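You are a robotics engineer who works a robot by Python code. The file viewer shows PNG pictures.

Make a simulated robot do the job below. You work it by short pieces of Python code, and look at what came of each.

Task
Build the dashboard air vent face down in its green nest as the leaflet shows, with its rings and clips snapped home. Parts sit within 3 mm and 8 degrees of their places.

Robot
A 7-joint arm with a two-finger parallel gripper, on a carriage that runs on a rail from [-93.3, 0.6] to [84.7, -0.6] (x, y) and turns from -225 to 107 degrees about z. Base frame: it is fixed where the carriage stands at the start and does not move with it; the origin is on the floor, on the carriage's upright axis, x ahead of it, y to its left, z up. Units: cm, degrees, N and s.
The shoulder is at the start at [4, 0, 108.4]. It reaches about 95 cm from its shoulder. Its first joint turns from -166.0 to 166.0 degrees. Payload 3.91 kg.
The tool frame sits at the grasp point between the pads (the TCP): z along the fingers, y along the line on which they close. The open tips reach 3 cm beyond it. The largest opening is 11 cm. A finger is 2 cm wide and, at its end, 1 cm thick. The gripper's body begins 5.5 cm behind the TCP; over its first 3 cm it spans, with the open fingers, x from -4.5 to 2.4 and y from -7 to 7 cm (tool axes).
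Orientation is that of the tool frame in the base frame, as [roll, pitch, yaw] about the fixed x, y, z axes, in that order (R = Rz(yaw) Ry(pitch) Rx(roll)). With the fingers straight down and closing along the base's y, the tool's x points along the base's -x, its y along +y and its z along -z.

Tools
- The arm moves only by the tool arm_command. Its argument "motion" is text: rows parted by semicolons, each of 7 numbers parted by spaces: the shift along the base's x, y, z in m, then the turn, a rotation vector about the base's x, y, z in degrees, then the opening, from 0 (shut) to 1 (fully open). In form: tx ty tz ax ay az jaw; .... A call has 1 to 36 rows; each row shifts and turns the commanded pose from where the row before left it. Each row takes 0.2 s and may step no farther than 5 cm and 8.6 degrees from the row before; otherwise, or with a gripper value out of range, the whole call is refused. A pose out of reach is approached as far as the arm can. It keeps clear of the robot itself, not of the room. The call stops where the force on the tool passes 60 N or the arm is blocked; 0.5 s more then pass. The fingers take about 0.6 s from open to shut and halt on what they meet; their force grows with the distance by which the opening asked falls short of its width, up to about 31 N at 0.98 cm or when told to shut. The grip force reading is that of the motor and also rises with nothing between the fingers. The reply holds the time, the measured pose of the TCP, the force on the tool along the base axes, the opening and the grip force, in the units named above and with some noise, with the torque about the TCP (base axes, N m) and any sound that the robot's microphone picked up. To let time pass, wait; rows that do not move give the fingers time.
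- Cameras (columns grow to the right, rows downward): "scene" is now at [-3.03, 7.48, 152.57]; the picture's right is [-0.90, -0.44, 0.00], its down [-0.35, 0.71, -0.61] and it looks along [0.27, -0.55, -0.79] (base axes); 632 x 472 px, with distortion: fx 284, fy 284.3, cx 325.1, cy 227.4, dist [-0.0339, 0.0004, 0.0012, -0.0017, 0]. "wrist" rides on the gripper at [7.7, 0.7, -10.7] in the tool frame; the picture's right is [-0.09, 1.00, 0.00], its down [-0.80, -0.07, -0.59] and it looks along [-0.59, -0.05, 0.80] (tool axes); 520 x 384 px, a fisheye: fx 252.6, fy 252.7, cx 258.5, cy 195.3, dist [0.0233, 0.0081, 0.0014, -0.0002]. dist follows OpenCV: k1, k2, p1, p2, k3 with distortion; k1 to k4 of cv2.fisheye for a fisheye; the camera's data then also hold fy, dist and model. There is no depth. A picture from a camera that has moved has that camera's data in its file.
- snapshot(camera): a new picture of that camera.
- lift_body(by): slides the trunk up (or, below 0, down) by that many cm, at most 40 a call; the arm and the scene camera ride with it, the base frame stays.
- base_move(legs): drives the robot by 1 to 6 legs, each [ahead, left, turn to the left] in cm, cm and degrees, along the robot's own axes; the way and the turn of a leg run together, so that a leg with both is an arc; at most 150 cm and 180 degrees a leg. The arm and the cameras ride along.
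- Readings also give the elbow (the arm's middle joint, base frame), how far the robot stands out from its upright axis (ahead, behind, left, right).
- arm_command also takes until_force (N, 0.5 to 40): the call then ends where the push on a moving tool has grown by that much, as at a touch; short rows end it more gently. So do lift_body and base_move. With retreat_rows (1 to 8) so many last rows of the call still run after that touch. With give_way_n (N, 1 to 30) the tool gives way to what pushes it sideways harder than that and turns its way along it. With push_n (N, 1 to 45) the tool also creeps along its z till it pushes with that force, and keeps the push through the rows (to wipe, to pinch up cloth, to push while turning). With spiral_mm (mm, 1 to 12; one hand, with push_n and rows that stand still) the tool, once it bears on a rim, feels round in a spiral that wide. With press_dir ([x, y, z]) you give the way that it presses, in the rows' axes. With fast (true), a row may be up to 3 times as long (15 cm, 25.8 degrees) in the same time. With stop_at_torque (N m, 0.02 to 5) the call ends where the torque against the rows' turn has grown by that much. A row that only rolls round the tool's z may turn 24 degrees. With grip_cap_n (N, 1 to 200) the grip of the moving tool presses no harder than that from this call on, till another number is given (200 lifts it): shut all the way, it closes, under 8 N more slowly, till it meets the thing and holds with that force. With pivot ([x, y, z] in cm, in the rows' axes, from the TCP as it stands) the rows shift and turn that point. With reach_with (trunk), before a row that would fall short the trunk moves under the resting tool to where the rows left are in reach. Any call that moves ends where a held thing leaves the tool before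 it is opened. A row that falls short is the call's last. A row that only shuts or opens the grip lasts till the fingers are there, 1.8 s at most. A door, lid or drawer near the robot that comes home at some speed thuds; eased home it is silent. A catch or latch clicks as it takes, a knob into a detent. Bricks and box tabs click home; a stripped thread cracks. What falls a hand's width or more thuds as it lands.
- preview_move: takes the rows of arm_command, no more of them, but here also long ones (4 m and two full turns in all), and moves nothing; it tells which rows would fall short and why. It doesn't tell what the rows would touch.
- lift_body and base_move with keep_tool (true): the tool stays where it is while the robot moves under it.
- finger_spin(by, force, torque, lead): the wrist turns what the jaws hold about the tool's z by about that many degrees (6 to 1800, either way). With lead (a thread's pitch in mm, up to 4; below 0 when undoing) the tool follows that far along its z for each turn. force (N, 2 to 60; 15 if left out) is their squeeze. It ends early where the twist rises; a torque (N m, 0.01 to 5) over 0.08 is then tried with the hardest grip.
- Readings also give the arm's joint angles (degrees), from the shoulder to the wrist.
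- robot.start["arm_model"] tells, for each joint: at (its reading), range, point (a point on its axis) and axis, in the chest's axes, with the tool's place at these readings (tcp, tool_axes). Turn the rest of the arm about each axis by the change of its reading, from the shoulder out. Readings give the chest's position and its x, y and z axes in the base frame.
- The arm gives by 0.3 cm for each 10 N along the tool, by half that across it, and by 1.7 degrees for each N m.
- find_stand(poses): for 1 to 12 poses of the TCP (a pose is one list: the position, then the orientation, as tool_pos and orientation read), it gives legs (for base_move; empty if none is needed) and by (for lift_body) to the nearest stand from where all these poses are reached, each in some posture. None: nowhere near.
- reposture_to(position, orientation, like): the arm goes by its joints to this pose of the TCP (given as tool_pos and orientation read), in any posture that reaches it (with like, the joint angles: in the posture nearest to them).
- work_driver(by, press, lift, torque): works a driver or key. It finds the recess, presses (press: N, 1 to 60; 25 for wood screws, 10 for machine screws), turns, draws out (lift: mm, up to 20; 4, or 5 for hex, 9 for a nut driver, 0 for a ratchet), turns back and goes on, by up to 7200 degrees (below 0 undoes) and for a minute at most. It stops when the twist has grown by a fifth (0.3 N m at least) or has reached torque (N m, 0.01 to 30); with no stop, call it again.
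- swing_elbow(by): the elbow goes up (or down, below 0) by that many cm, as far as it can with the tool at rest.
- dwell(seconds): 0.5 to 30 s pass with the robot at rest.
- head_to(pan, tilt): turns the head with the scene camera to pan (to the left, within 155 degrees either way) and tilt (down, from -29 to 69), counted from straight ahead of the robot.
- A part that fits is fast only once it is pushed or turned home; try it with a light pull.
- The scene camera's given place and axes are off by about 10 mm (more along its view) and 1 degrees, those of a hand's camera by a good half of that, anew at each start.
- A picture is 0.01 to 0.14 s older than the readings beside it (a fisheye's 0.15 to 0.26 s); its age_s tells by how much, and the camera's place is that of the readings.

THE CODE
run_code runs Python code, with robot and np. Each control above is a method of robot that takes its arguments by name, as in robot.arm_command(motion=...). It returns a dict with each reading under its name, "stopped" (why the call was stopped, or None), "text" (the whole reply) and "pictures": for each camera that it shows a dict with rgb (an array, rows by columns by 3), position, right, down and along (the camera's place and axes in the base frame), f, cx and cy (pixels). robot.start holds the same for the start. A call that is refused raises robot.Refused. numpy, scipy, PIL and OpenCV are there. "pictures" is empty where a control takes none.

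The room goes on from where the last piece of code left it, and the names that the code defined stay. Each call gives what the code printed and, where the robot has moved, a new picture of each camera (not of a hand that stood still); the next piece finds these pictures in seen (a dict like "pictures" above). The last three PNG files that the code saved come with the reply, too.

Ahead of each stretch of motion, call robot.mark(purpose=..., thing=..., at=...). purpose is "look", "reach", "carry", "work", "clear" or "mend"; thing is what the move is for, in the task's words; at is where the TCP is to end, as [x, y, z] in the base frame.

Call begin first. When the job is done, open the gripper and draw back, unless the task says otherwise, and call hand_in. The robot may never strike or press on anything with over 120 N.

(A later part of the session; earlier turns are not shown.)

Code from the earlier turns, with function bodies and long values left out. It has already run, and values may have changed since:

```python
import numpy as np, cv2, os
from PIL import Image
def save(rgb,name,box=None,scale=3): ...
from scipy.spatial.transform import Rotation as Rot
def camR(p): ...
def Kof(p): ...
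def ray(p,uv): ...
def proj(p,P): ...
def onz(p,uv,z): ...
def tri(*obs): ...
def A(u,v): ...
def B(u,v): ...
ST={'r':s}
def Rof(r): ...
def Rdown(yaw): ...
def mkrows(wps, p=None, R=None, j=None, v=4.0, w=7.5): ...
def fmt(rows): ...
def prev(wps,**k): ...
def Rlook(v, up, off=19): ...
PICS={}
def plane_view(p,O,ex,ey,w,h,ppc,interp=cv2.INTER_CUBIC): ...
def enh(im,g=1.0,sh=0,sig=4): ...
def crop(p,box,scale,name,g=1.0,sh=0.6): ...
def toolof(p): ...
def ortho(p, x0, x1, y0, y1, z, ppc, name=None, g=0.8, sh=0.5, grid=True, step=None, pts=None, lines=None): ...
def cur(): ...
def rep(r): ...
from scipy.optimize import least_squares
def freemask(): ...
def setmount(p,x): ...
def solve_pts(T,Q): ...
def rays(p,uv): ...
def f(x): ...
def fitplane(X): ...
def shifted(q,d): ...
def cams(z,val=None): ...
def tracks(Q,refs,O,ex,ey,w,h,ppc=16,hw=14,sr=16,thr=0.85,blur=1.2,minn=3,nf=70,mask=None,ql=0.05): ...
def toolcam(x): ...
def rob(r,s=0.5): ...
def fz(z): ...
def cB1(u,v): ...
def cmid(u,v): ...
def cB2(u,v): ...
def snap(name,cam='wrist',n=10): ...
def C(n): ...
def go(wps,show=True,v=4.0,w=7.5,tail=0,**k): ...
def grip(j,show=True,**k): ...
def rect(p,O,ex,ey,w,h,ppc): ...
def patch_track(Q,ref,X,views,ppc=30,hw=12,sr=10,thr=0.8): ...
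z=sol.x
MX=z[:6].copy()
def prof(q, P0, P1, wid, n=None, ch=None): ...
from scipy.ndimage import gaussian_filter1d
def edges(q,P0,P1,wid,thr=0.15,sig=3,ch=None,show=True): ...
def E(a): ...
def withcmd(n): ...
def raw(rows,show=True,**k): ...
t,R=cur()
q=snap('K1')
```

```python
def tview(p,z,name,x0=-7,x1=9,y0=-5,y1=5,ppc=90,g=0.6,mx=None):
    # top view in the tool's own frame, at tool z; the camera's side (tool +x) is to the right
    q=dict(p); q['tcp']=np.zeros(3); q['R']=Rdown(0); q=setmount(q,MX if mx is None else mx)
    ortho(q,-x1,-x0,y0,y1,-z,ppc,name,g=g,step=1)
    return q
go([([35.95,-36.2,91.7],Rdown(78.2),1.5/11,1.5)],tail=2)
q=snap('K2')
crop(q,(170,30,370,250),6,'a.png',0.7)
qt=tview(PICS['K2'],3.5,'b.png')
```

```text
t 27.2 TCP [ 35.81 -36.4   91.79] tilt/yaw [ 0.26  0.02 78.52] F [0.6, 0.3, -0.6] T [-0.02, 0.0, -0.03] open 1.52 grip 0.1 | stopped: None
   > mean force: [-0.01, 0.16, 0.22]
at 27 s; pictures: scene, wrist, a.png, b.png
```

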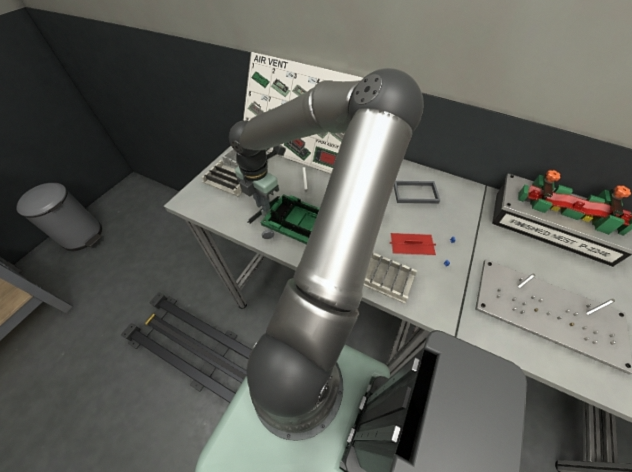

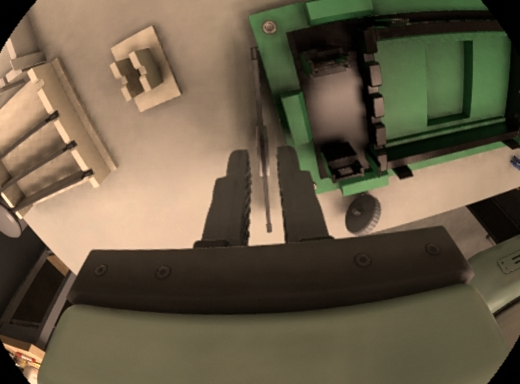

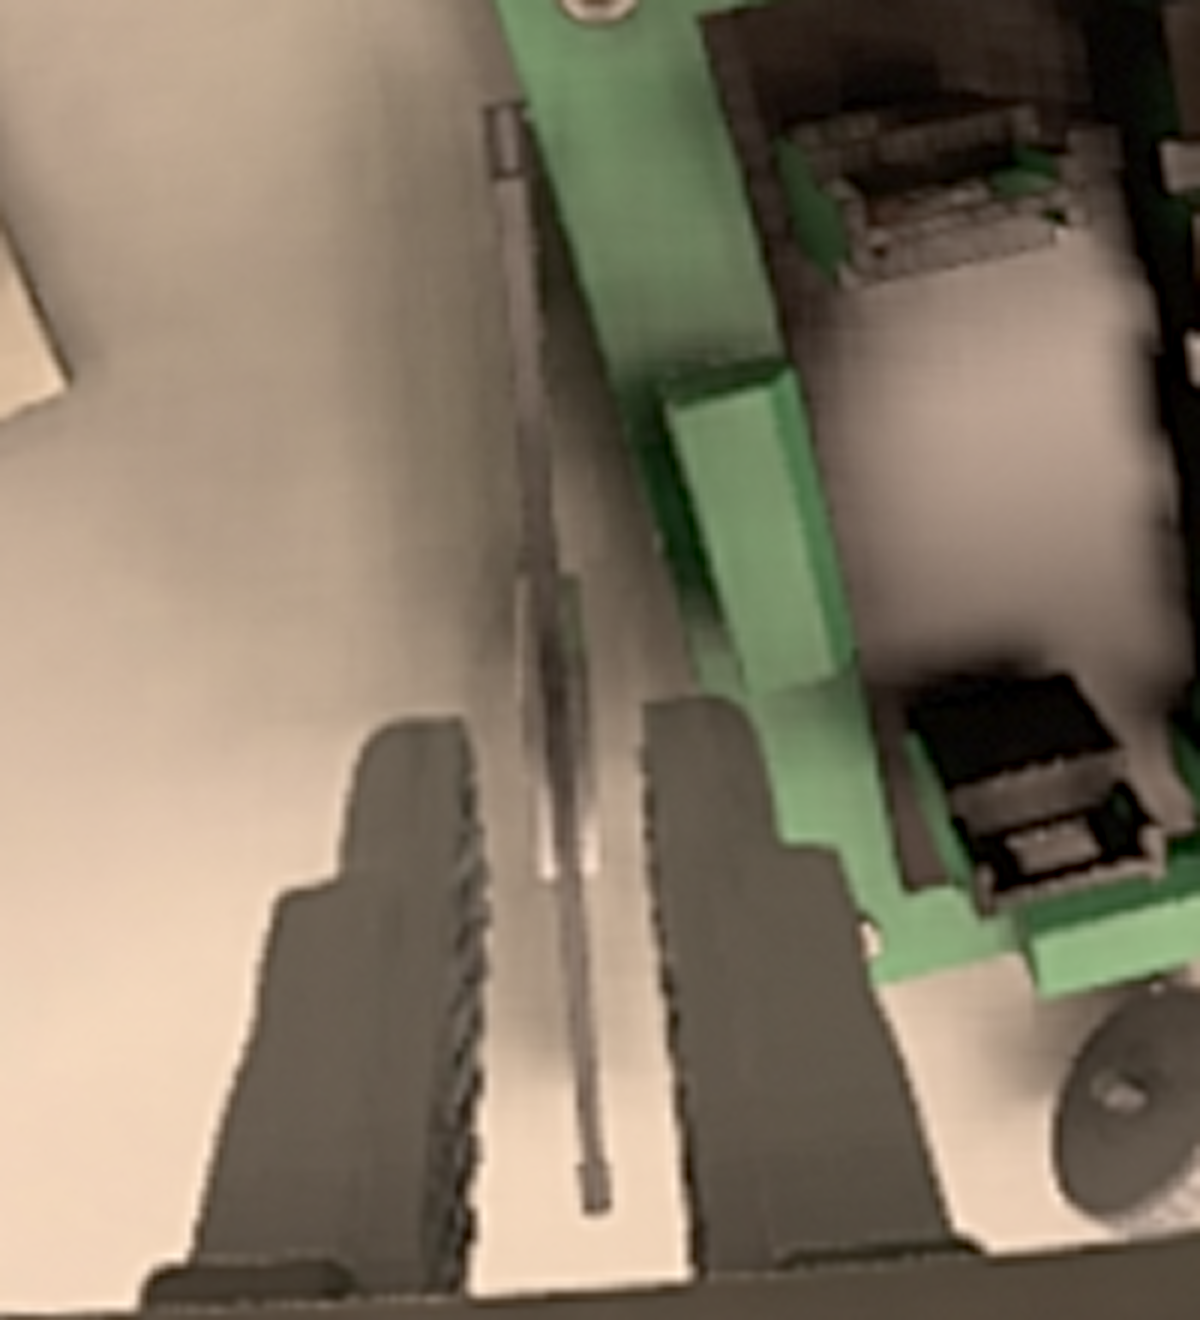

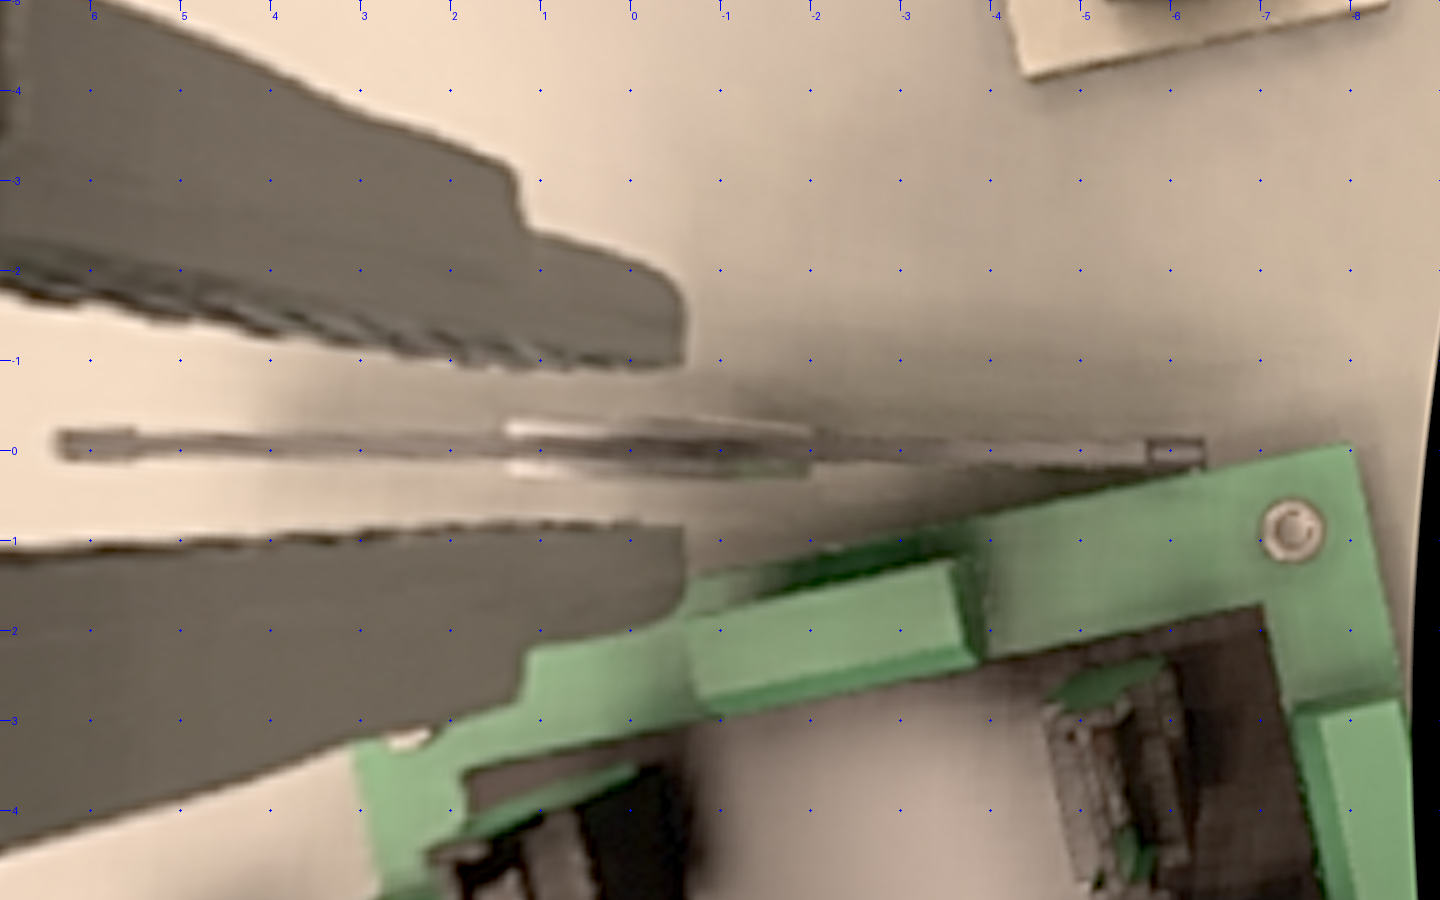

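```python
t,R=cur(); ax=np.array([np.cos(np.radians(78.4)),np.sin(np.radians(78.4)),0])
go([(t+0.1*ax+[0,0,-1.1],None,1.2/11,0.6)],tail=1)
grip(0)
q=snap('K3')
robot.mark(purpose='carry',thing='slat with the knob',at=[22.7,-37.25,91.6])
t,R=cur()
go([(t+[0.15,0,1.6],None,None,1.6),(t+[-0.5,0,4.8],None,None,3.2),([22.6,-37.25,95.0],Rdown(0),None)],tail=2)
q=snap('K4')
crop(q,(110,0,410,250),5,'a.png',0.6)
qt=tview(PICS['K4'],2.7,'b.png')
qt=tview(PICS['K3'],2.7,'c.png')
```

```text
t 27.9 TCP [ 35.77 -36.25  91.38] tilt/yaw [ 0.85  0.54 77.76] F [-7.7, 0.7, 26.8] T [-0.1, 0.68, 0.01] open 1.34 grip 3.7 | stopped: None
t 28.7 TCP [ 36.13 -36.28  91.69] tilt/yaw [-0.43  0.34 78.25] F [0.6, -3.4, 23.6] T [-0.08, -0.03, 0.0] open 0.02 grip 23.7 | stopped: None
   > mean force: [-3.94, -0.94, 26.88]
t 32.1 TCP [ 22.3  -37.08  93.68] tilt/yaw [ 0.23 -0.36 -0.2 ] F [0.3, -1.3, -0.4] T [0.03, 0.03, 0.0] open 0.02 grip 24.3 | stopped: None
   > mean force: [-0.14, 0.07, -0.08]
at 32 s; pictures: scene, wrist, a.png, b.png, c.png
```

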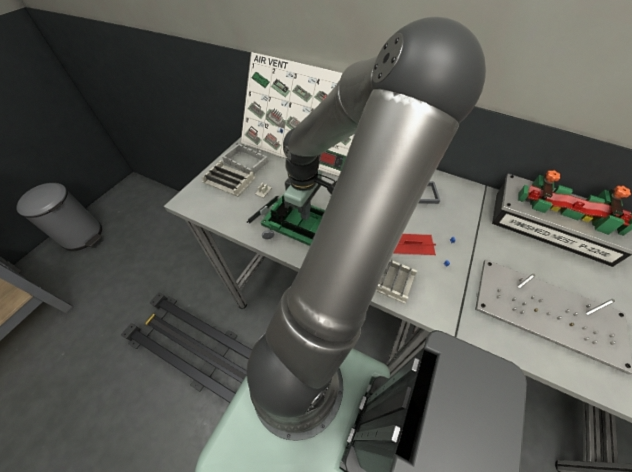

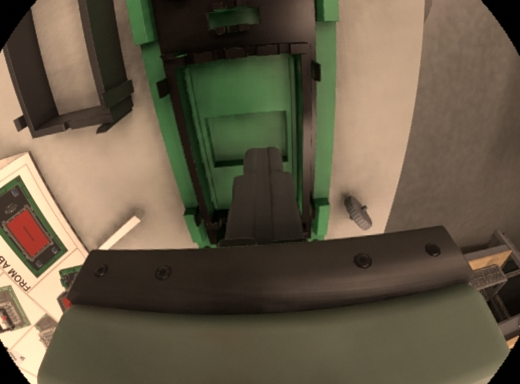

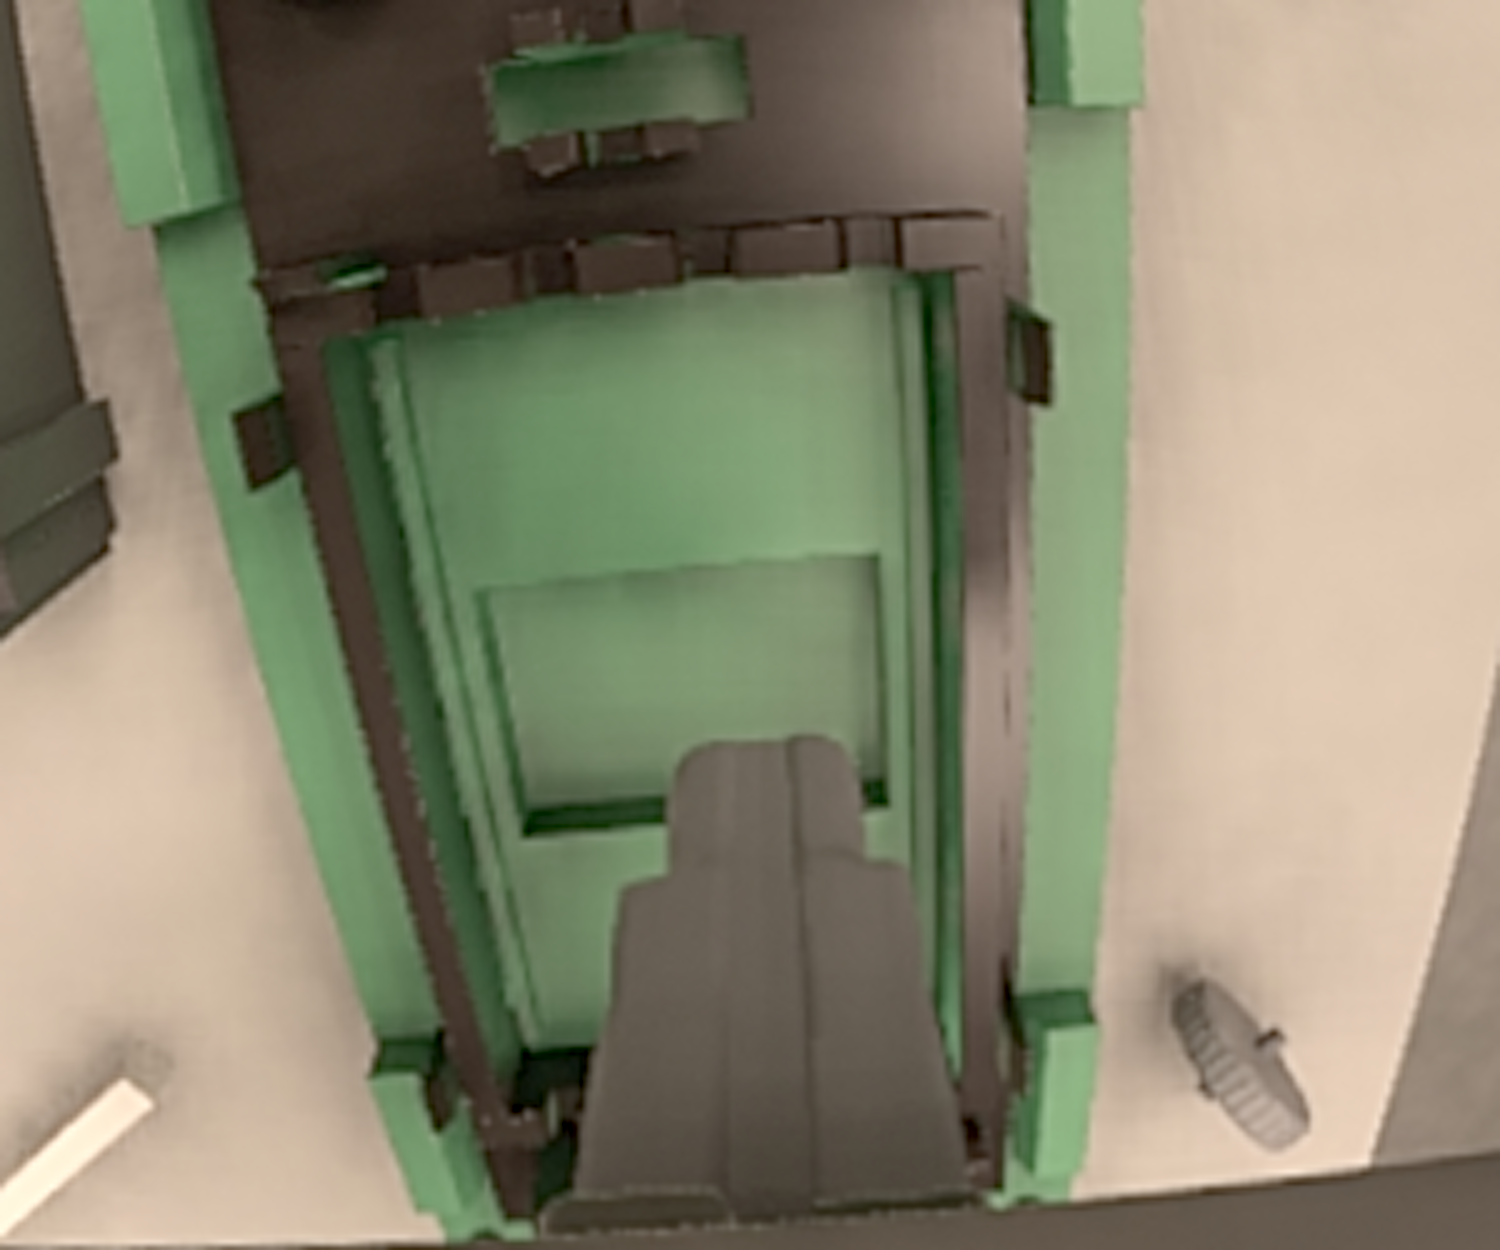

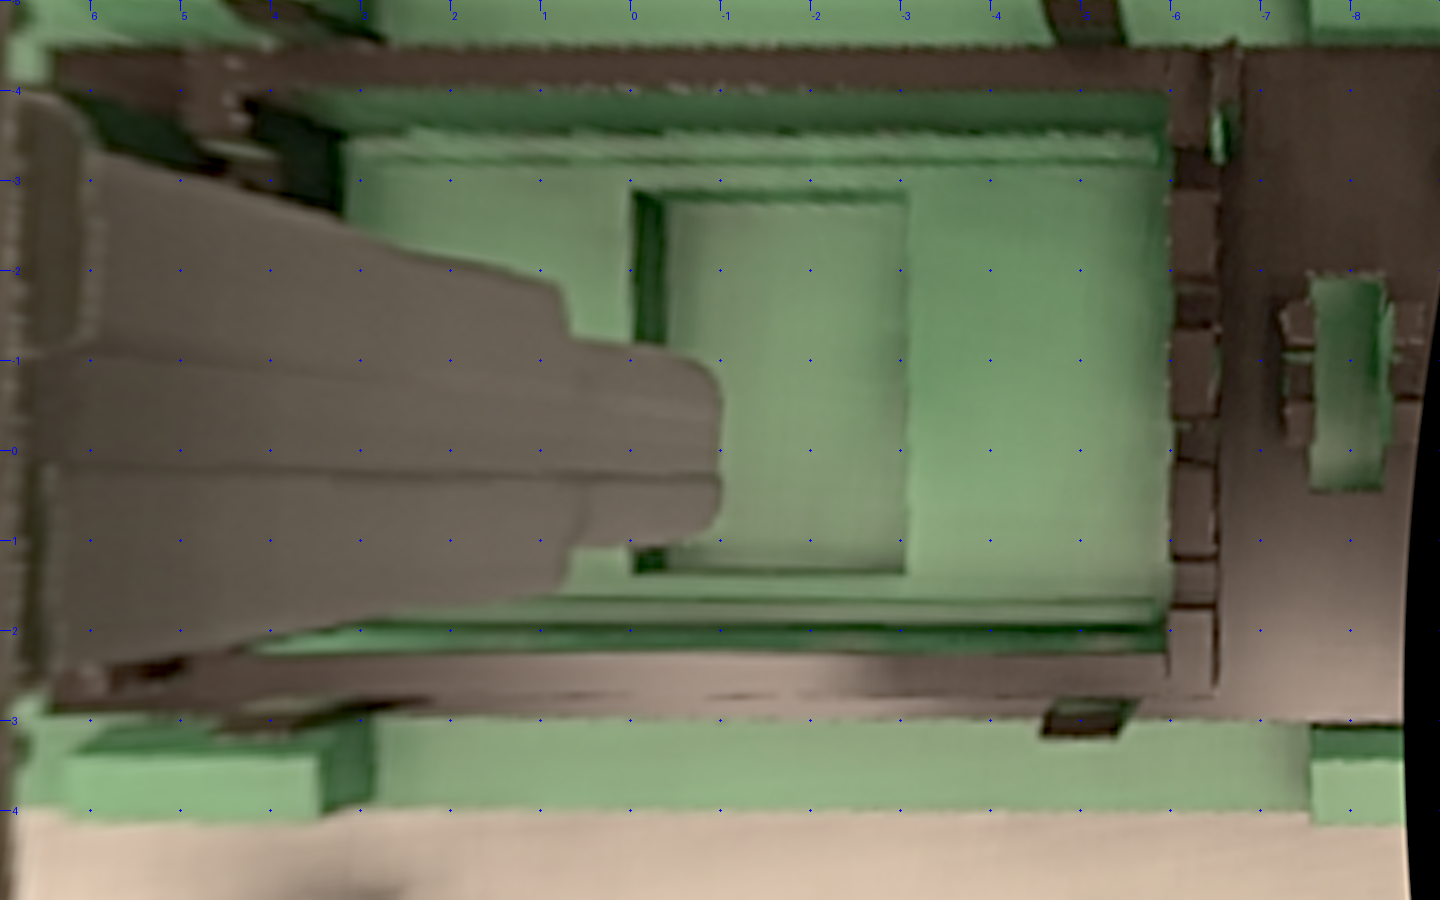

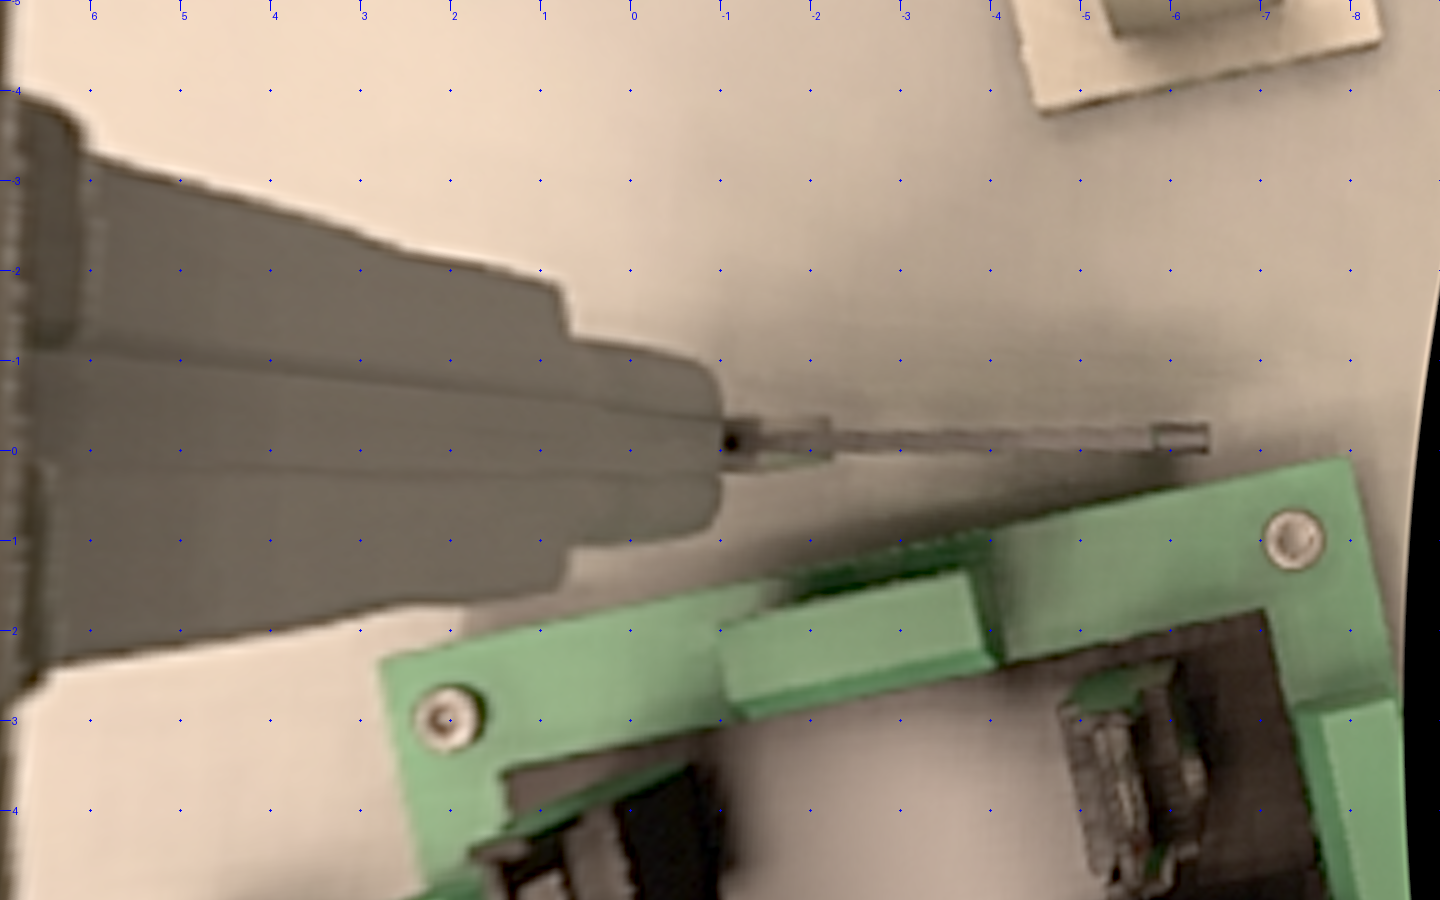

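```python
def fmask(op):
    # free picture area for an opening op (cm)
    q=toolcam(MX); m=np.full((384,520),255,np.uint8)
    for sg in (-1,1):
        h=op/2-0.1
        for (z0,z1,th,wx) in ((0.2,3.0,1.25,1.15),(-6,0.6,2.0,1.25)):
            pts=np.array([[x,sg*y,zz] for x in(-wx,wx) for y in (h,h+th) for zz in np.linspace(z0,z1,5)])
            cv2.fillConvexPoly(m,cv2.convexHull(np.round(proj(q,pts)).astype(np.int32)),0)
    cv2.fillPoly(m,[np.array([(0,300),(70,238),(260,236),(465,218),(520,280),(520,384),(0,384)])],0)
    yy,xx=np.mgrid[:384,:520]; m[np.hypot(xx-258.5,yy-195.3)>274]=0
    m[:3]=0; m[:,:3]=0; m[:,-3:]=0
    return m
def samp(im,uv): 
    uv=np.asarray(uv,np.float32); return cv2.remap(im,uv[...,0],uv[...,1],cv2.INTER_CUBIC,borderMode=cv2.BORDER_REPLICATE)
def findedge(q,im,X,D,Nn,sr,thr,mask=None):
    # X points, D direction along the edge, Nn direction in which im rises (3D); returns uv, image normal, ok
    uv=proj(q,X); t=proj(q,X+0.02*D)-uv; t/=np.linalg.norm(t,axis=1)[:,None]+1e-9; n=np.stack([-t[:,1],t[:,0]],1)
    sg=np.sign(np.sum((proj(q,X+0.02*Nn)-uv)*n,1)); n*=sg[:,None]
    s_=np.arange(-sr-1.5,sr+1.51,0.25)
    g=np.mean([samp(im,uv[:,None]+s_[None,:,None]*n[:,None]+a*t[:,None]) for a in (-1.5,-0.75,0,0.75,1.5)],0)
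    d=gaussian_filter1d(g,2.4,axis=1,order=1,mode='nearest')*4
    k=np.argmax(d[:,6:-6],1)+6; i=np.arange(len(k)); a,b,c=d[i,k-1],d[i,k],d[i,k+1]
    off=s_[k]+0.25*np.clip(0.5*(a-c)/(a-2*b+c-1e-9),-1,1)
    ok=(b>thr)&(b>=a)&(b>=c)
    u=np.round(uv).astype(int); ins=(u[:,0]>=0)&(u[:,0]<520)&(u[:,1]>=0)&(u[:,1]<384); ok&=ins
    if mask is not None: ok[ins]&=mask[u[ins,1],u[ins,0]]>0
    return uv+off[:,None]*n,n,ok
def greenim(p):
    f=p['fl']; return (100*(f[...,1]-f[...,0])/(f.sum(2)/3+25)).astype(np.float32)
NX0,NX1,NYC,NW,NZ,TZ=8.7,34.7,-38.15,6.225,87.2,86.0
def nest_segs(q):
    c=q['position']; S=[]
    for sg in (-1,1):
        y=NYC+sg*NW; zz=NZ if sg*(c[1]-y)<0 else TZ
        for a,b in ((15.6,27.4),(32.8,34.5),(8.9,10.8)):
            S.append(([a,y,zz],[b,y,zz],[0,-sg,0]))
    for x,sg in ((NX0,-1),(NX1,1)):
        zz=NZ if sg*(c[0]-x)<0 else TZ
        for a,b in ((-6,-2.2),(2.2,6)): S.append(([x,NYC+a,zz],[x,NYC+b,zz],[-sg,0,0]))
    for sg in (-1,1):   # stop ends (top faces) against the bench or the nest
        pass
    return S
def segpts(S,step=0.3):
    X=[];D=[];N=[];I=[]
    for i,(a,b,n) in enumerate(S):
        a,b,n=map(lambda v:np.array(v,float),(a,b,n)); L=np.linalg.norm(b-a); k=max(2,int(L/step)+1)
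        for t in np.linspace(0,1,k): X.append(a+t*(b-a)); D.append((b-a)/L); N.append(n); I.append(i)
    return map(np.array,(X,D,N,I))
def draw(q,polys,name=None,box=(0,0,520,260),sc=3,g=0.6,pts=None):
    x0,y0,x1,y1=box
    im=enh(cv2.resize(q['fl'][y0:y1,x0:x1],None,fx=sc,fy=sc,interpolation=cv2.INTER_CUBIC),g,0.5,sc).copy()
    for pl in polys:
        pl=np.array(pl,float); X=np.concatenate([np.linspace(pl[i],pl[i+1],12) for i in range(len(pl)-1)])
        uv=(proj(q,X)-[x0,y0]+.5)*sc-.5
        cv2.polylines(im,[np.round(uv*16).astype(np.int32)],False,(0,255,255),1,cv2.LINE_AA,4)
    if pts is not None:
        for u in pts: cv2.circle(im,tuple(np.round(((u-[x0,y0]+.5)*sc-.5)).astype(int)),2,(255,0,0),-1)
    if name: Image.fromarray(im).save(name)
    return im
Q=cams(z)
for n in ('K1','K2','K3','K4','N5'): Q[n]=C(n)
def pk(n,box,sc,u,v): return (Q[n],(box[0]+(u+.5)/sc-.5,box[1]+(v+.5)/sc-.5))
crop(Q['N5'],(215,205,355,250),10,'a.png',0.6)
crop(Q['K1'],(235,40,305,225),7,'b.png',0.7)
crop(Q['K3'],(225,30,305,165),9,'c.png',0.7)
```

```text
at 32 s; pictures: a.png, b.png, c.png
```

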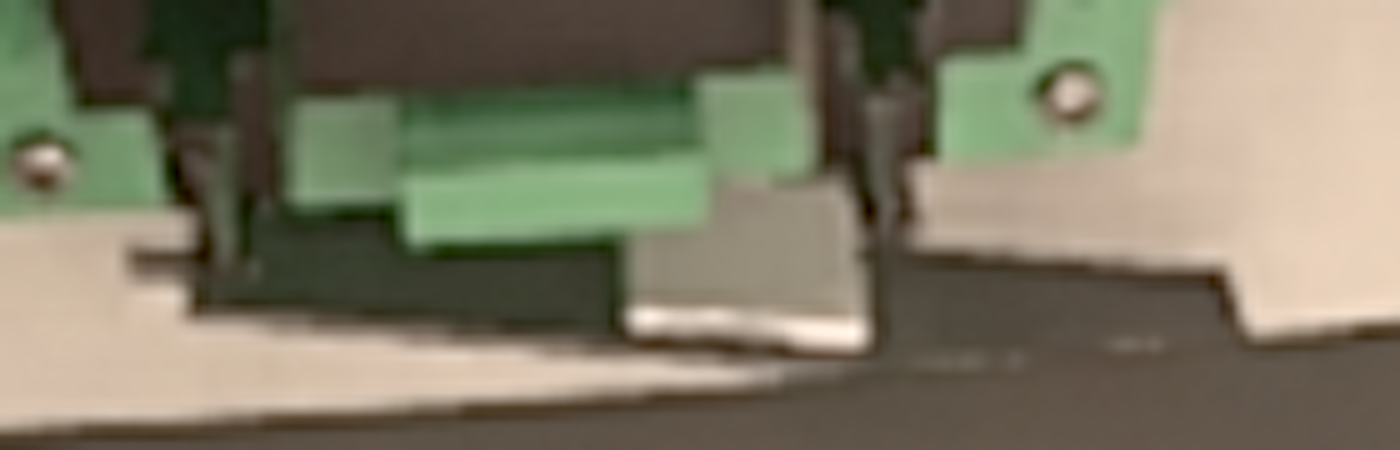

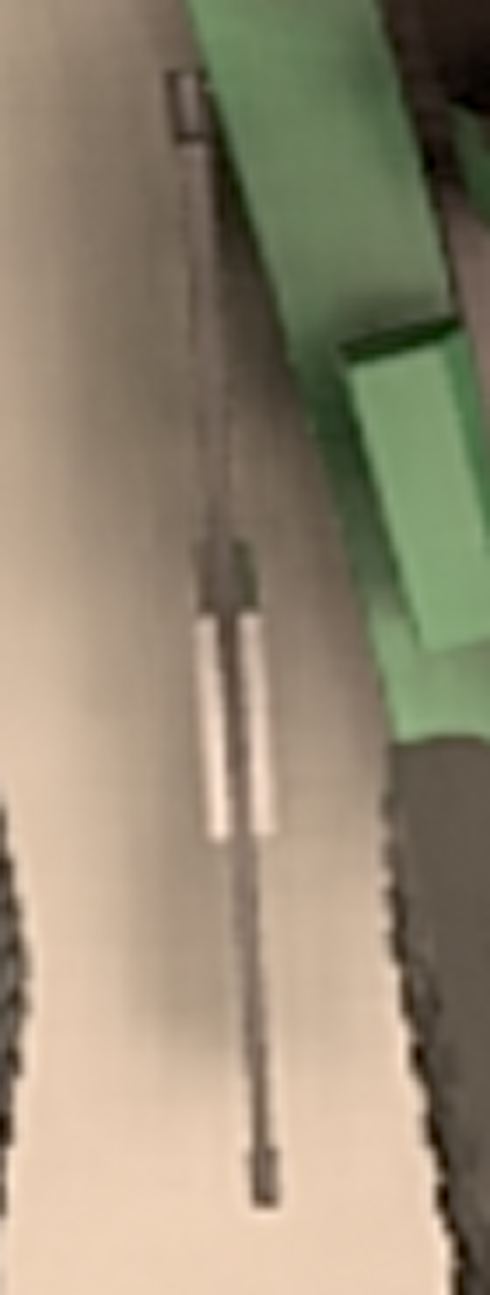

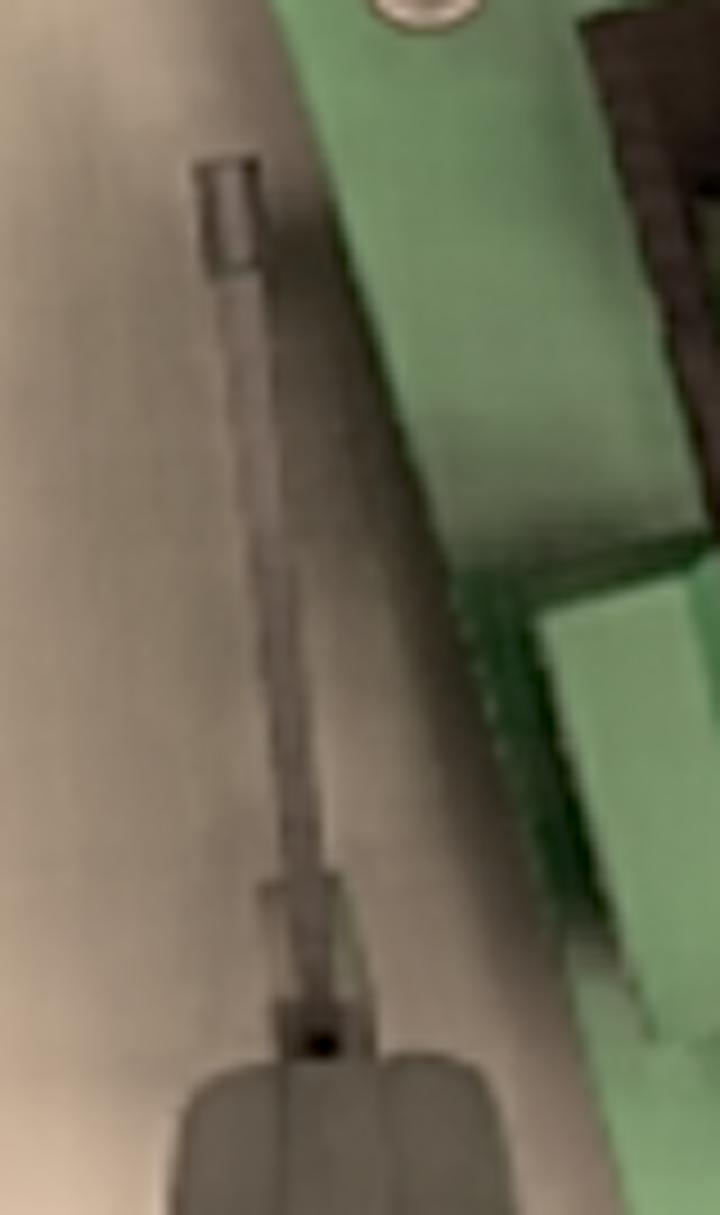

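```python
def gather(q,mask,sr,extra=()):
    out=[]
    G=greenim(q); X,D,N,I=segpts(nest_segs(q)); uv,n,ok=findedge(q,G,X,D,N,sr,3.0,mask); out.append((X[ok],uv[ok],n[ok]))
    for S,im,thr in extra:
        X,D,N,I=segpts(S); uv,n,ok=findedge(q,im,X,D,N,sr,thr,mask); out.append((X[ok],uv[ok],n[ok]))
    return [np.concatenate(a) for a in zip(*out)]
def tshift(p,d):
    q=dict(p); q['tcp']=p['tcp']+d[:3]; q['R']=Rot.from_rotvec(d[3:],degrees=True)*p['R']; return setmount(q,MX)
def bez_segs(q):
    S=[]; c=q['position']
    # the pocket's rim
    return S
def register(name,show=True,extra=None,mask=None,sp=0.2,sa=0.25):
    p=PICS[name]; mask=fmask(p['open']) if mask is None else mask; d=np.zeros(6)
    for sr in (7,3,1.5):
        q=tshift(p,d); X,uv,n=gather(q,mask,sr,extra(q) if extra else ())
        def f(d): return np.concatenate([rob(np.sum((proj(tshift(p,d),X)-uv)*n,1),0.3)/0.4/2,d[:3]/sp,d[3:]/sa])
        so=least_squares(f,d); d=so.x
    q=tshift(p,d); e=np.sum((proj(q,X)-uv)*n,1); q['d']=d; q['uv']=uv
    if show: print(name,'n',len(X),'d',d,'rms %.2f'%np.sqrt(np.median(e**2)*2.2),'sd',np.sqrt(np.diag(np.linalg.inv(so.jac.T@so.jac))),'TCP',q['tcp'])
    return q
def nest_poly(): return [[[NX0,NYC-NW,NZ],[NX1,NYC-NW,NZ],[NX1,NYC+NW,NZ],[NX0,NYC+NW,NZ],[NX0,NYC-NW,NZ]],[[20.7,NYC-2.8,NZ],[24.7,NYC-2.8,NZ],[24.7,NYC+2.8,NZ],[20.7,NYC+2.8,NZ],[20.7,NYC-2.8,NZ]]]
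def pocket(q):
    g=q['fl'].mean(2).astype(np.float32)
    return [([([24.7,NYC-2.5,NZ],[24.7,NYC+2.5,NZ],[1,0,0])] if q['position'][0]<23 else [([20.7,NYC-2.5,NZ],[20.7,NYC+2.5,NZ],[-1,0,0])],g,3.0)]
RQ={}
for n in ('N5','K1','K2','K3','K4'): RQ[n]=register(n,extra=pocket)
draw(RQ['N5'],nest_poly(),'a.png',pts=RQ['N5']['uv']); draw(RQ['K1'],nest_poly(),'b.png',pts=RQ['K1']['uv']); draw(RQ['K4'],nest_poly(),'c.png',pts=RQ['K4']['uv'])
Q.update(RQ)
a5=lambda u,v:pk('N5',(215,205),10,u,v); k1=lambda u,v:pk('K1',(235,40),7,u,v)
print('pin end',tri(a5(128,262),k1(186,72)))
print('blade top corner',tri(a5(190,312),k1(191,143)))
print('knob top far/nest side',tri(a5(630,312),k1(258,612)))
print('knob top near/nest side',tri(a5(868,325),k1(272,836)))
```

```text
N5 n 126 d [-0.03  0.04  0.07 -0.14  0.07 -0.08] rms 0.12 sd [0.04 0.04 0.02 0.21 0.14 0.08] TCP [ 23.64 -38.13  96.64]
K1 n 79 d [ 0.28 -0.05 -0.04  0.03 -0.16 -0.05] rms 0.13 sd [0.03 0.04 0.05 0.23 0.2  0.12] TCP [ 36.49 -36.85  94.42]
K2 n 76 d [ 0.37 -0.01 -0.13  0.07 -0.16 -0.2 ] rms 0.11 sd [0.02 0.03 0.05 0.22 0.19 0.11] TCP [ 36.17 -36.41  91.67]
K3 n 82 d [ 0.19 -0.1  -0.13 -0.1   0.09 -0.14] rms 0.17 sd [0.02 0.03 0.04 0.22 0.16 0.1 ] TCP [ 36.32 -36.39  91.56]
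K4 n 81 d [ 0.11 -0.01  0.18 -0.02  0.03  0.24] rms 0.11 sd [0.08 0.04 0.02 0.25 0.2  0.11] TCP [ 22.4  -37.1   93.86]
pin end (array([ 34.84, -42.64,  87.82]), [array([0.3, 0.1]), array([ 0. , -0.5])])
blade top corner (array([ 34.99, -42.02,  88.43]), [array([-0.2, -0.1]), array([-0. ,  0.4])])
knob top far/nest side (array([ 35.65, -37.46,  88.16]), [array([-0.1, -0. ]), array([-0. ,  0.1])])
knob top near/nest side (array([ 36.19, -34.94,  88.08]), [array([-0.2, -0.1]), array([-0. ,  0.3])])
at 32 s; pictures: a.png, b.png, c.png
```

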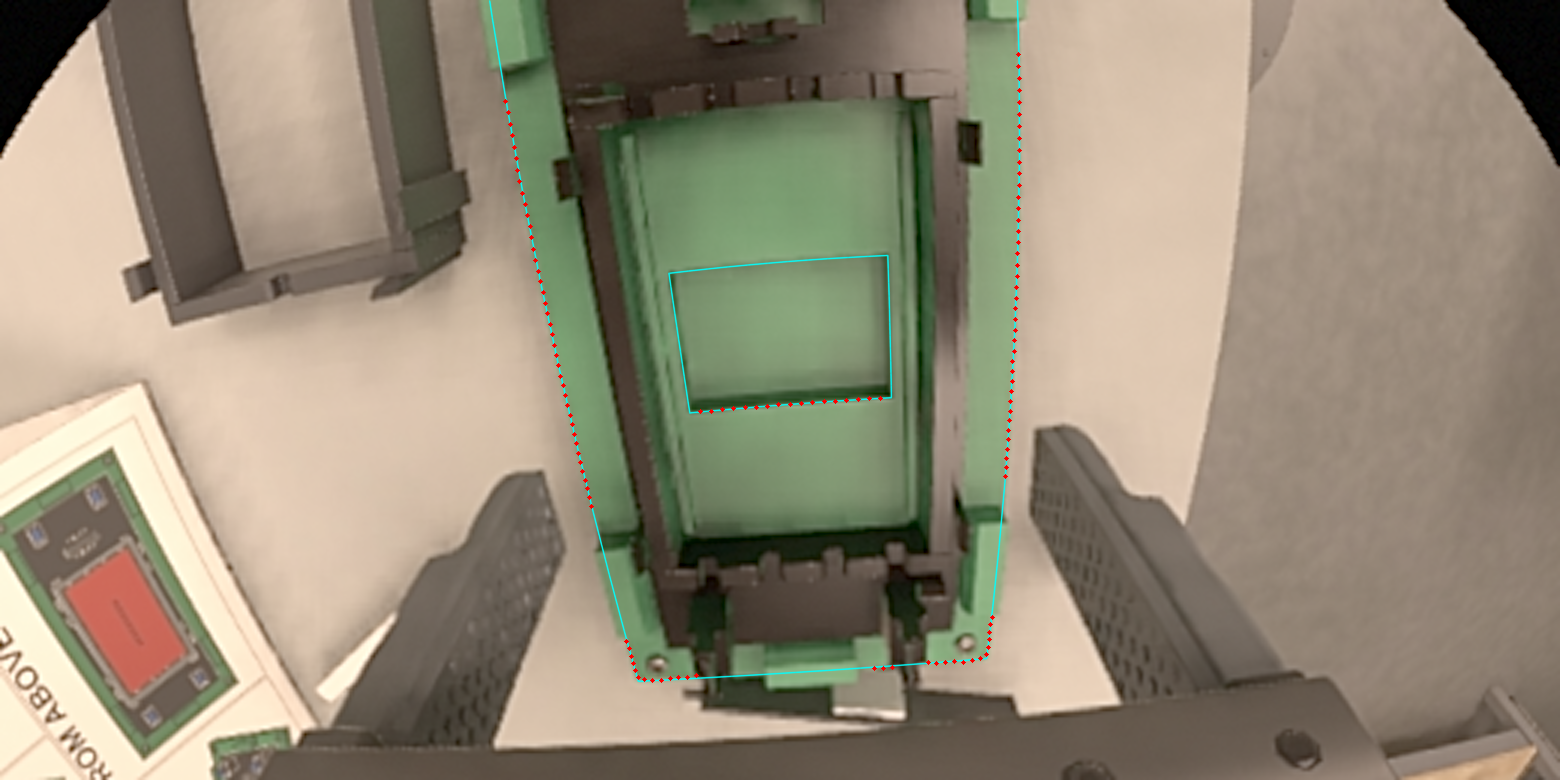

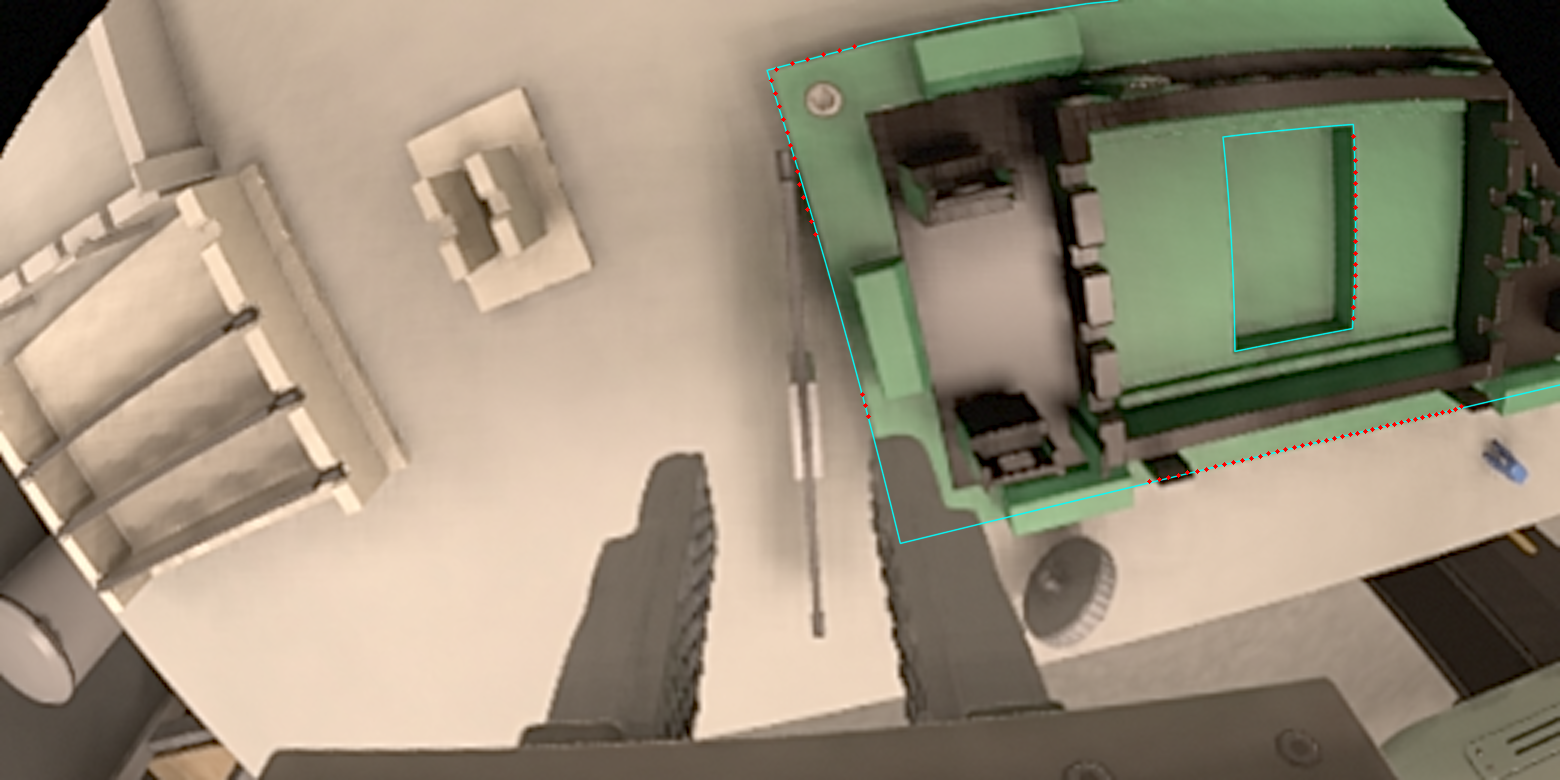

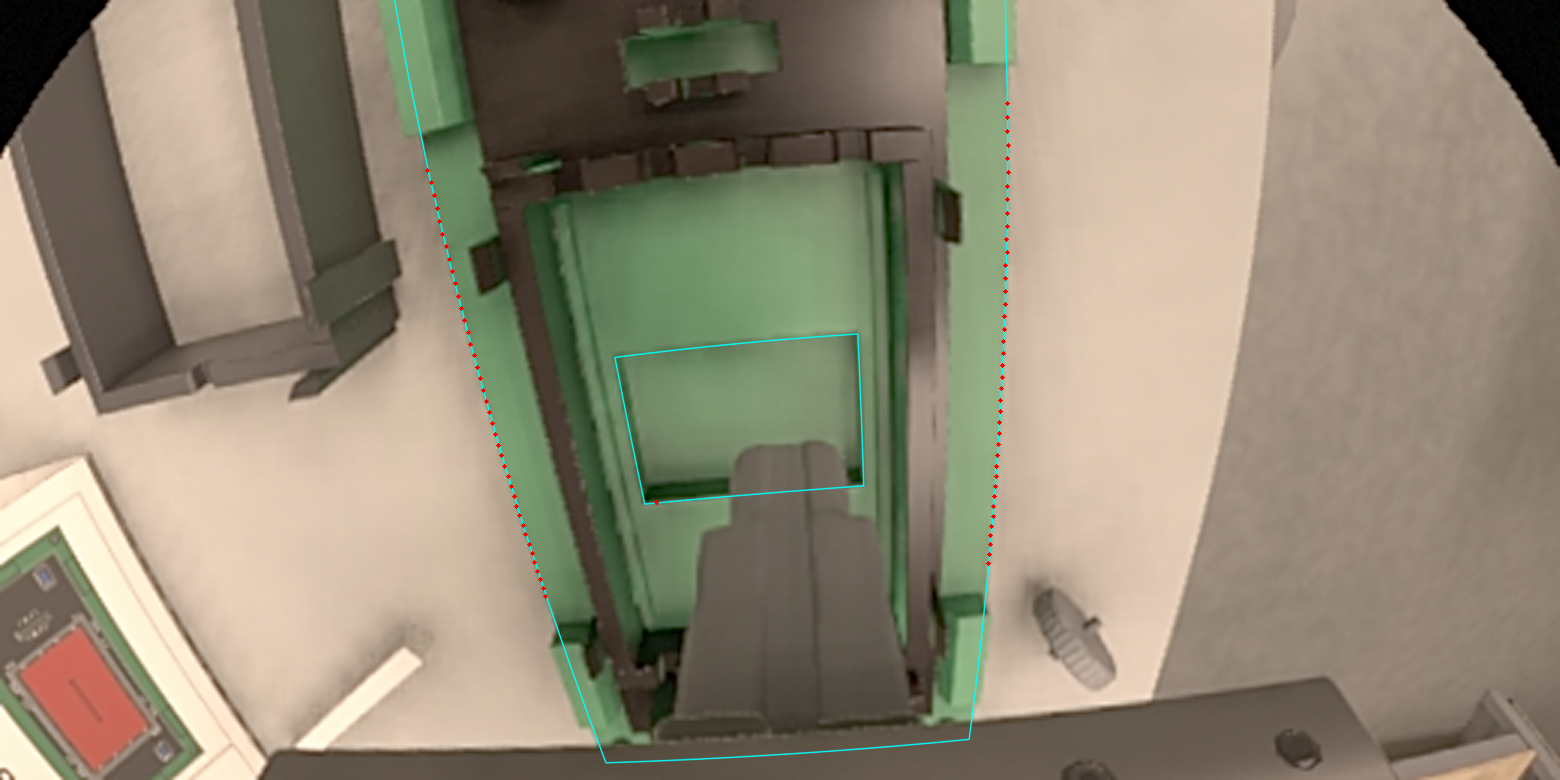

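```python
k3=lambda u,v,zz: onz(Q['K3'],pk('K3',(225,30),9,u,v)[1],zz)
pe=k3(228,160,87.82); kt=k3(325,1000,88.1); kb=k3(302,875,86.0); print(pe,kt,kb, np.degrees(np.arctan2(*(kt-pe)[1::-1])))
def mkrows(wps,p=None,R=None,j=None,v=4.0,w=7.5):
    if p is None: p,R=cur()
    if j is None: j=ST.get('jaw',1.0)
    rows=[]
    for wp in wps:
        p1=np.array(wp[0],float); R1=wp[1] if wp[1] is not None else R; j1=wp[2] if wp[2] is not None else j
        vv=wp[3] if len(wp)>3 else v
        rv=(R1*R.inv()).as_rotvec(degrees=True)
        n=max(1,int(np.ceil(max(np.linalg.norm(p1-p)/vv,np.linalg.norm(rv)/w)-1e-9)))
        m=max(1,min(n,int(abs(j1-j)*11/0.6)))   # change the opening in steps of 0.6 cm or more
        for i in range(n):
            rows.append(list((p1-p)/n/100)+list(rv/n)+[j+(j1-j)*min(1,(i+1)/m)])
        p,R,j=p1,R1,j1
    return rows
def goreg(q,wps,show=True,v=4.0,w=7.5,tail=2,**k):
    # like go, but starts from the pose of the registered picture q
    rows=mkrows(wps,p=q['tcp'],R=q['R'],v=v,w=w); rows+= [[0]*6+[rows[-1][6]]]*tail
    r=robot.arm_command(motion=fmt(rows),**k); ST['r']=r; ST['jaw']=rows[-1][6]
    if show: rep(r)
    return r
yk=np.degrees(np.arctan2(*(kt-pe)[1::-1])); ax=np.array([np.cos(np.radians(yk)),np.sin(np.radians(yk)),0]); nrm=np.array([ax[1],-ax[0],0])
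KC=kt+1.28*ax; KG=KC+0.5*ax+0.08*nrm; print(KC,KG,yk)
robot.mark(purpose='mend',thing='slat with the knob',at=[KG[0],KG[1],90.7])
goreg(RQ['K4'],[([26,-37,95.5],Rdown(20),1.3/11),([KG[0],KG[1],95.0],Rdown(yk),None),([KG[0],KG[1],92.0],None,None,1.6)])
snap('K5'); q=RQ['K5']=register('K5',extra=pocket)
qt=tview(PICS['K5'],q['tcp'][2]-88.1,'a.png')
```

```text
[ 35.17 -42.68  87.82] [ 36.16 -37.49  88.1 ] [ 36.3  -37.59  86.  ] 79.1338307929759
[ 36.4  -36.23  88.1 ] [ 36.58 -35.75  88.1 ] 79.1338307929759
t 35.2 TCP [ 36.5  -35.89  92.  ] tilt/yaw [-0.03 -0.14 79.08] F [-0.4, 0.2, 0.1] T [0.01, 0.03, -0.03] open 1.32 grip 0.1 | stopped: None
   > mean force: [0.34, -0.47, -0.57]
K5 n 74 d [ 0.32 -0.14  0.03 -0.02 -0.08 -0.12] rms 0.13 sd [0.02 0.04 0.05 0.23 0.18 0.12] TCP [ 36.81 -36.03  92.03]
at 35 s; pictures: scene, wrist, a.png
```

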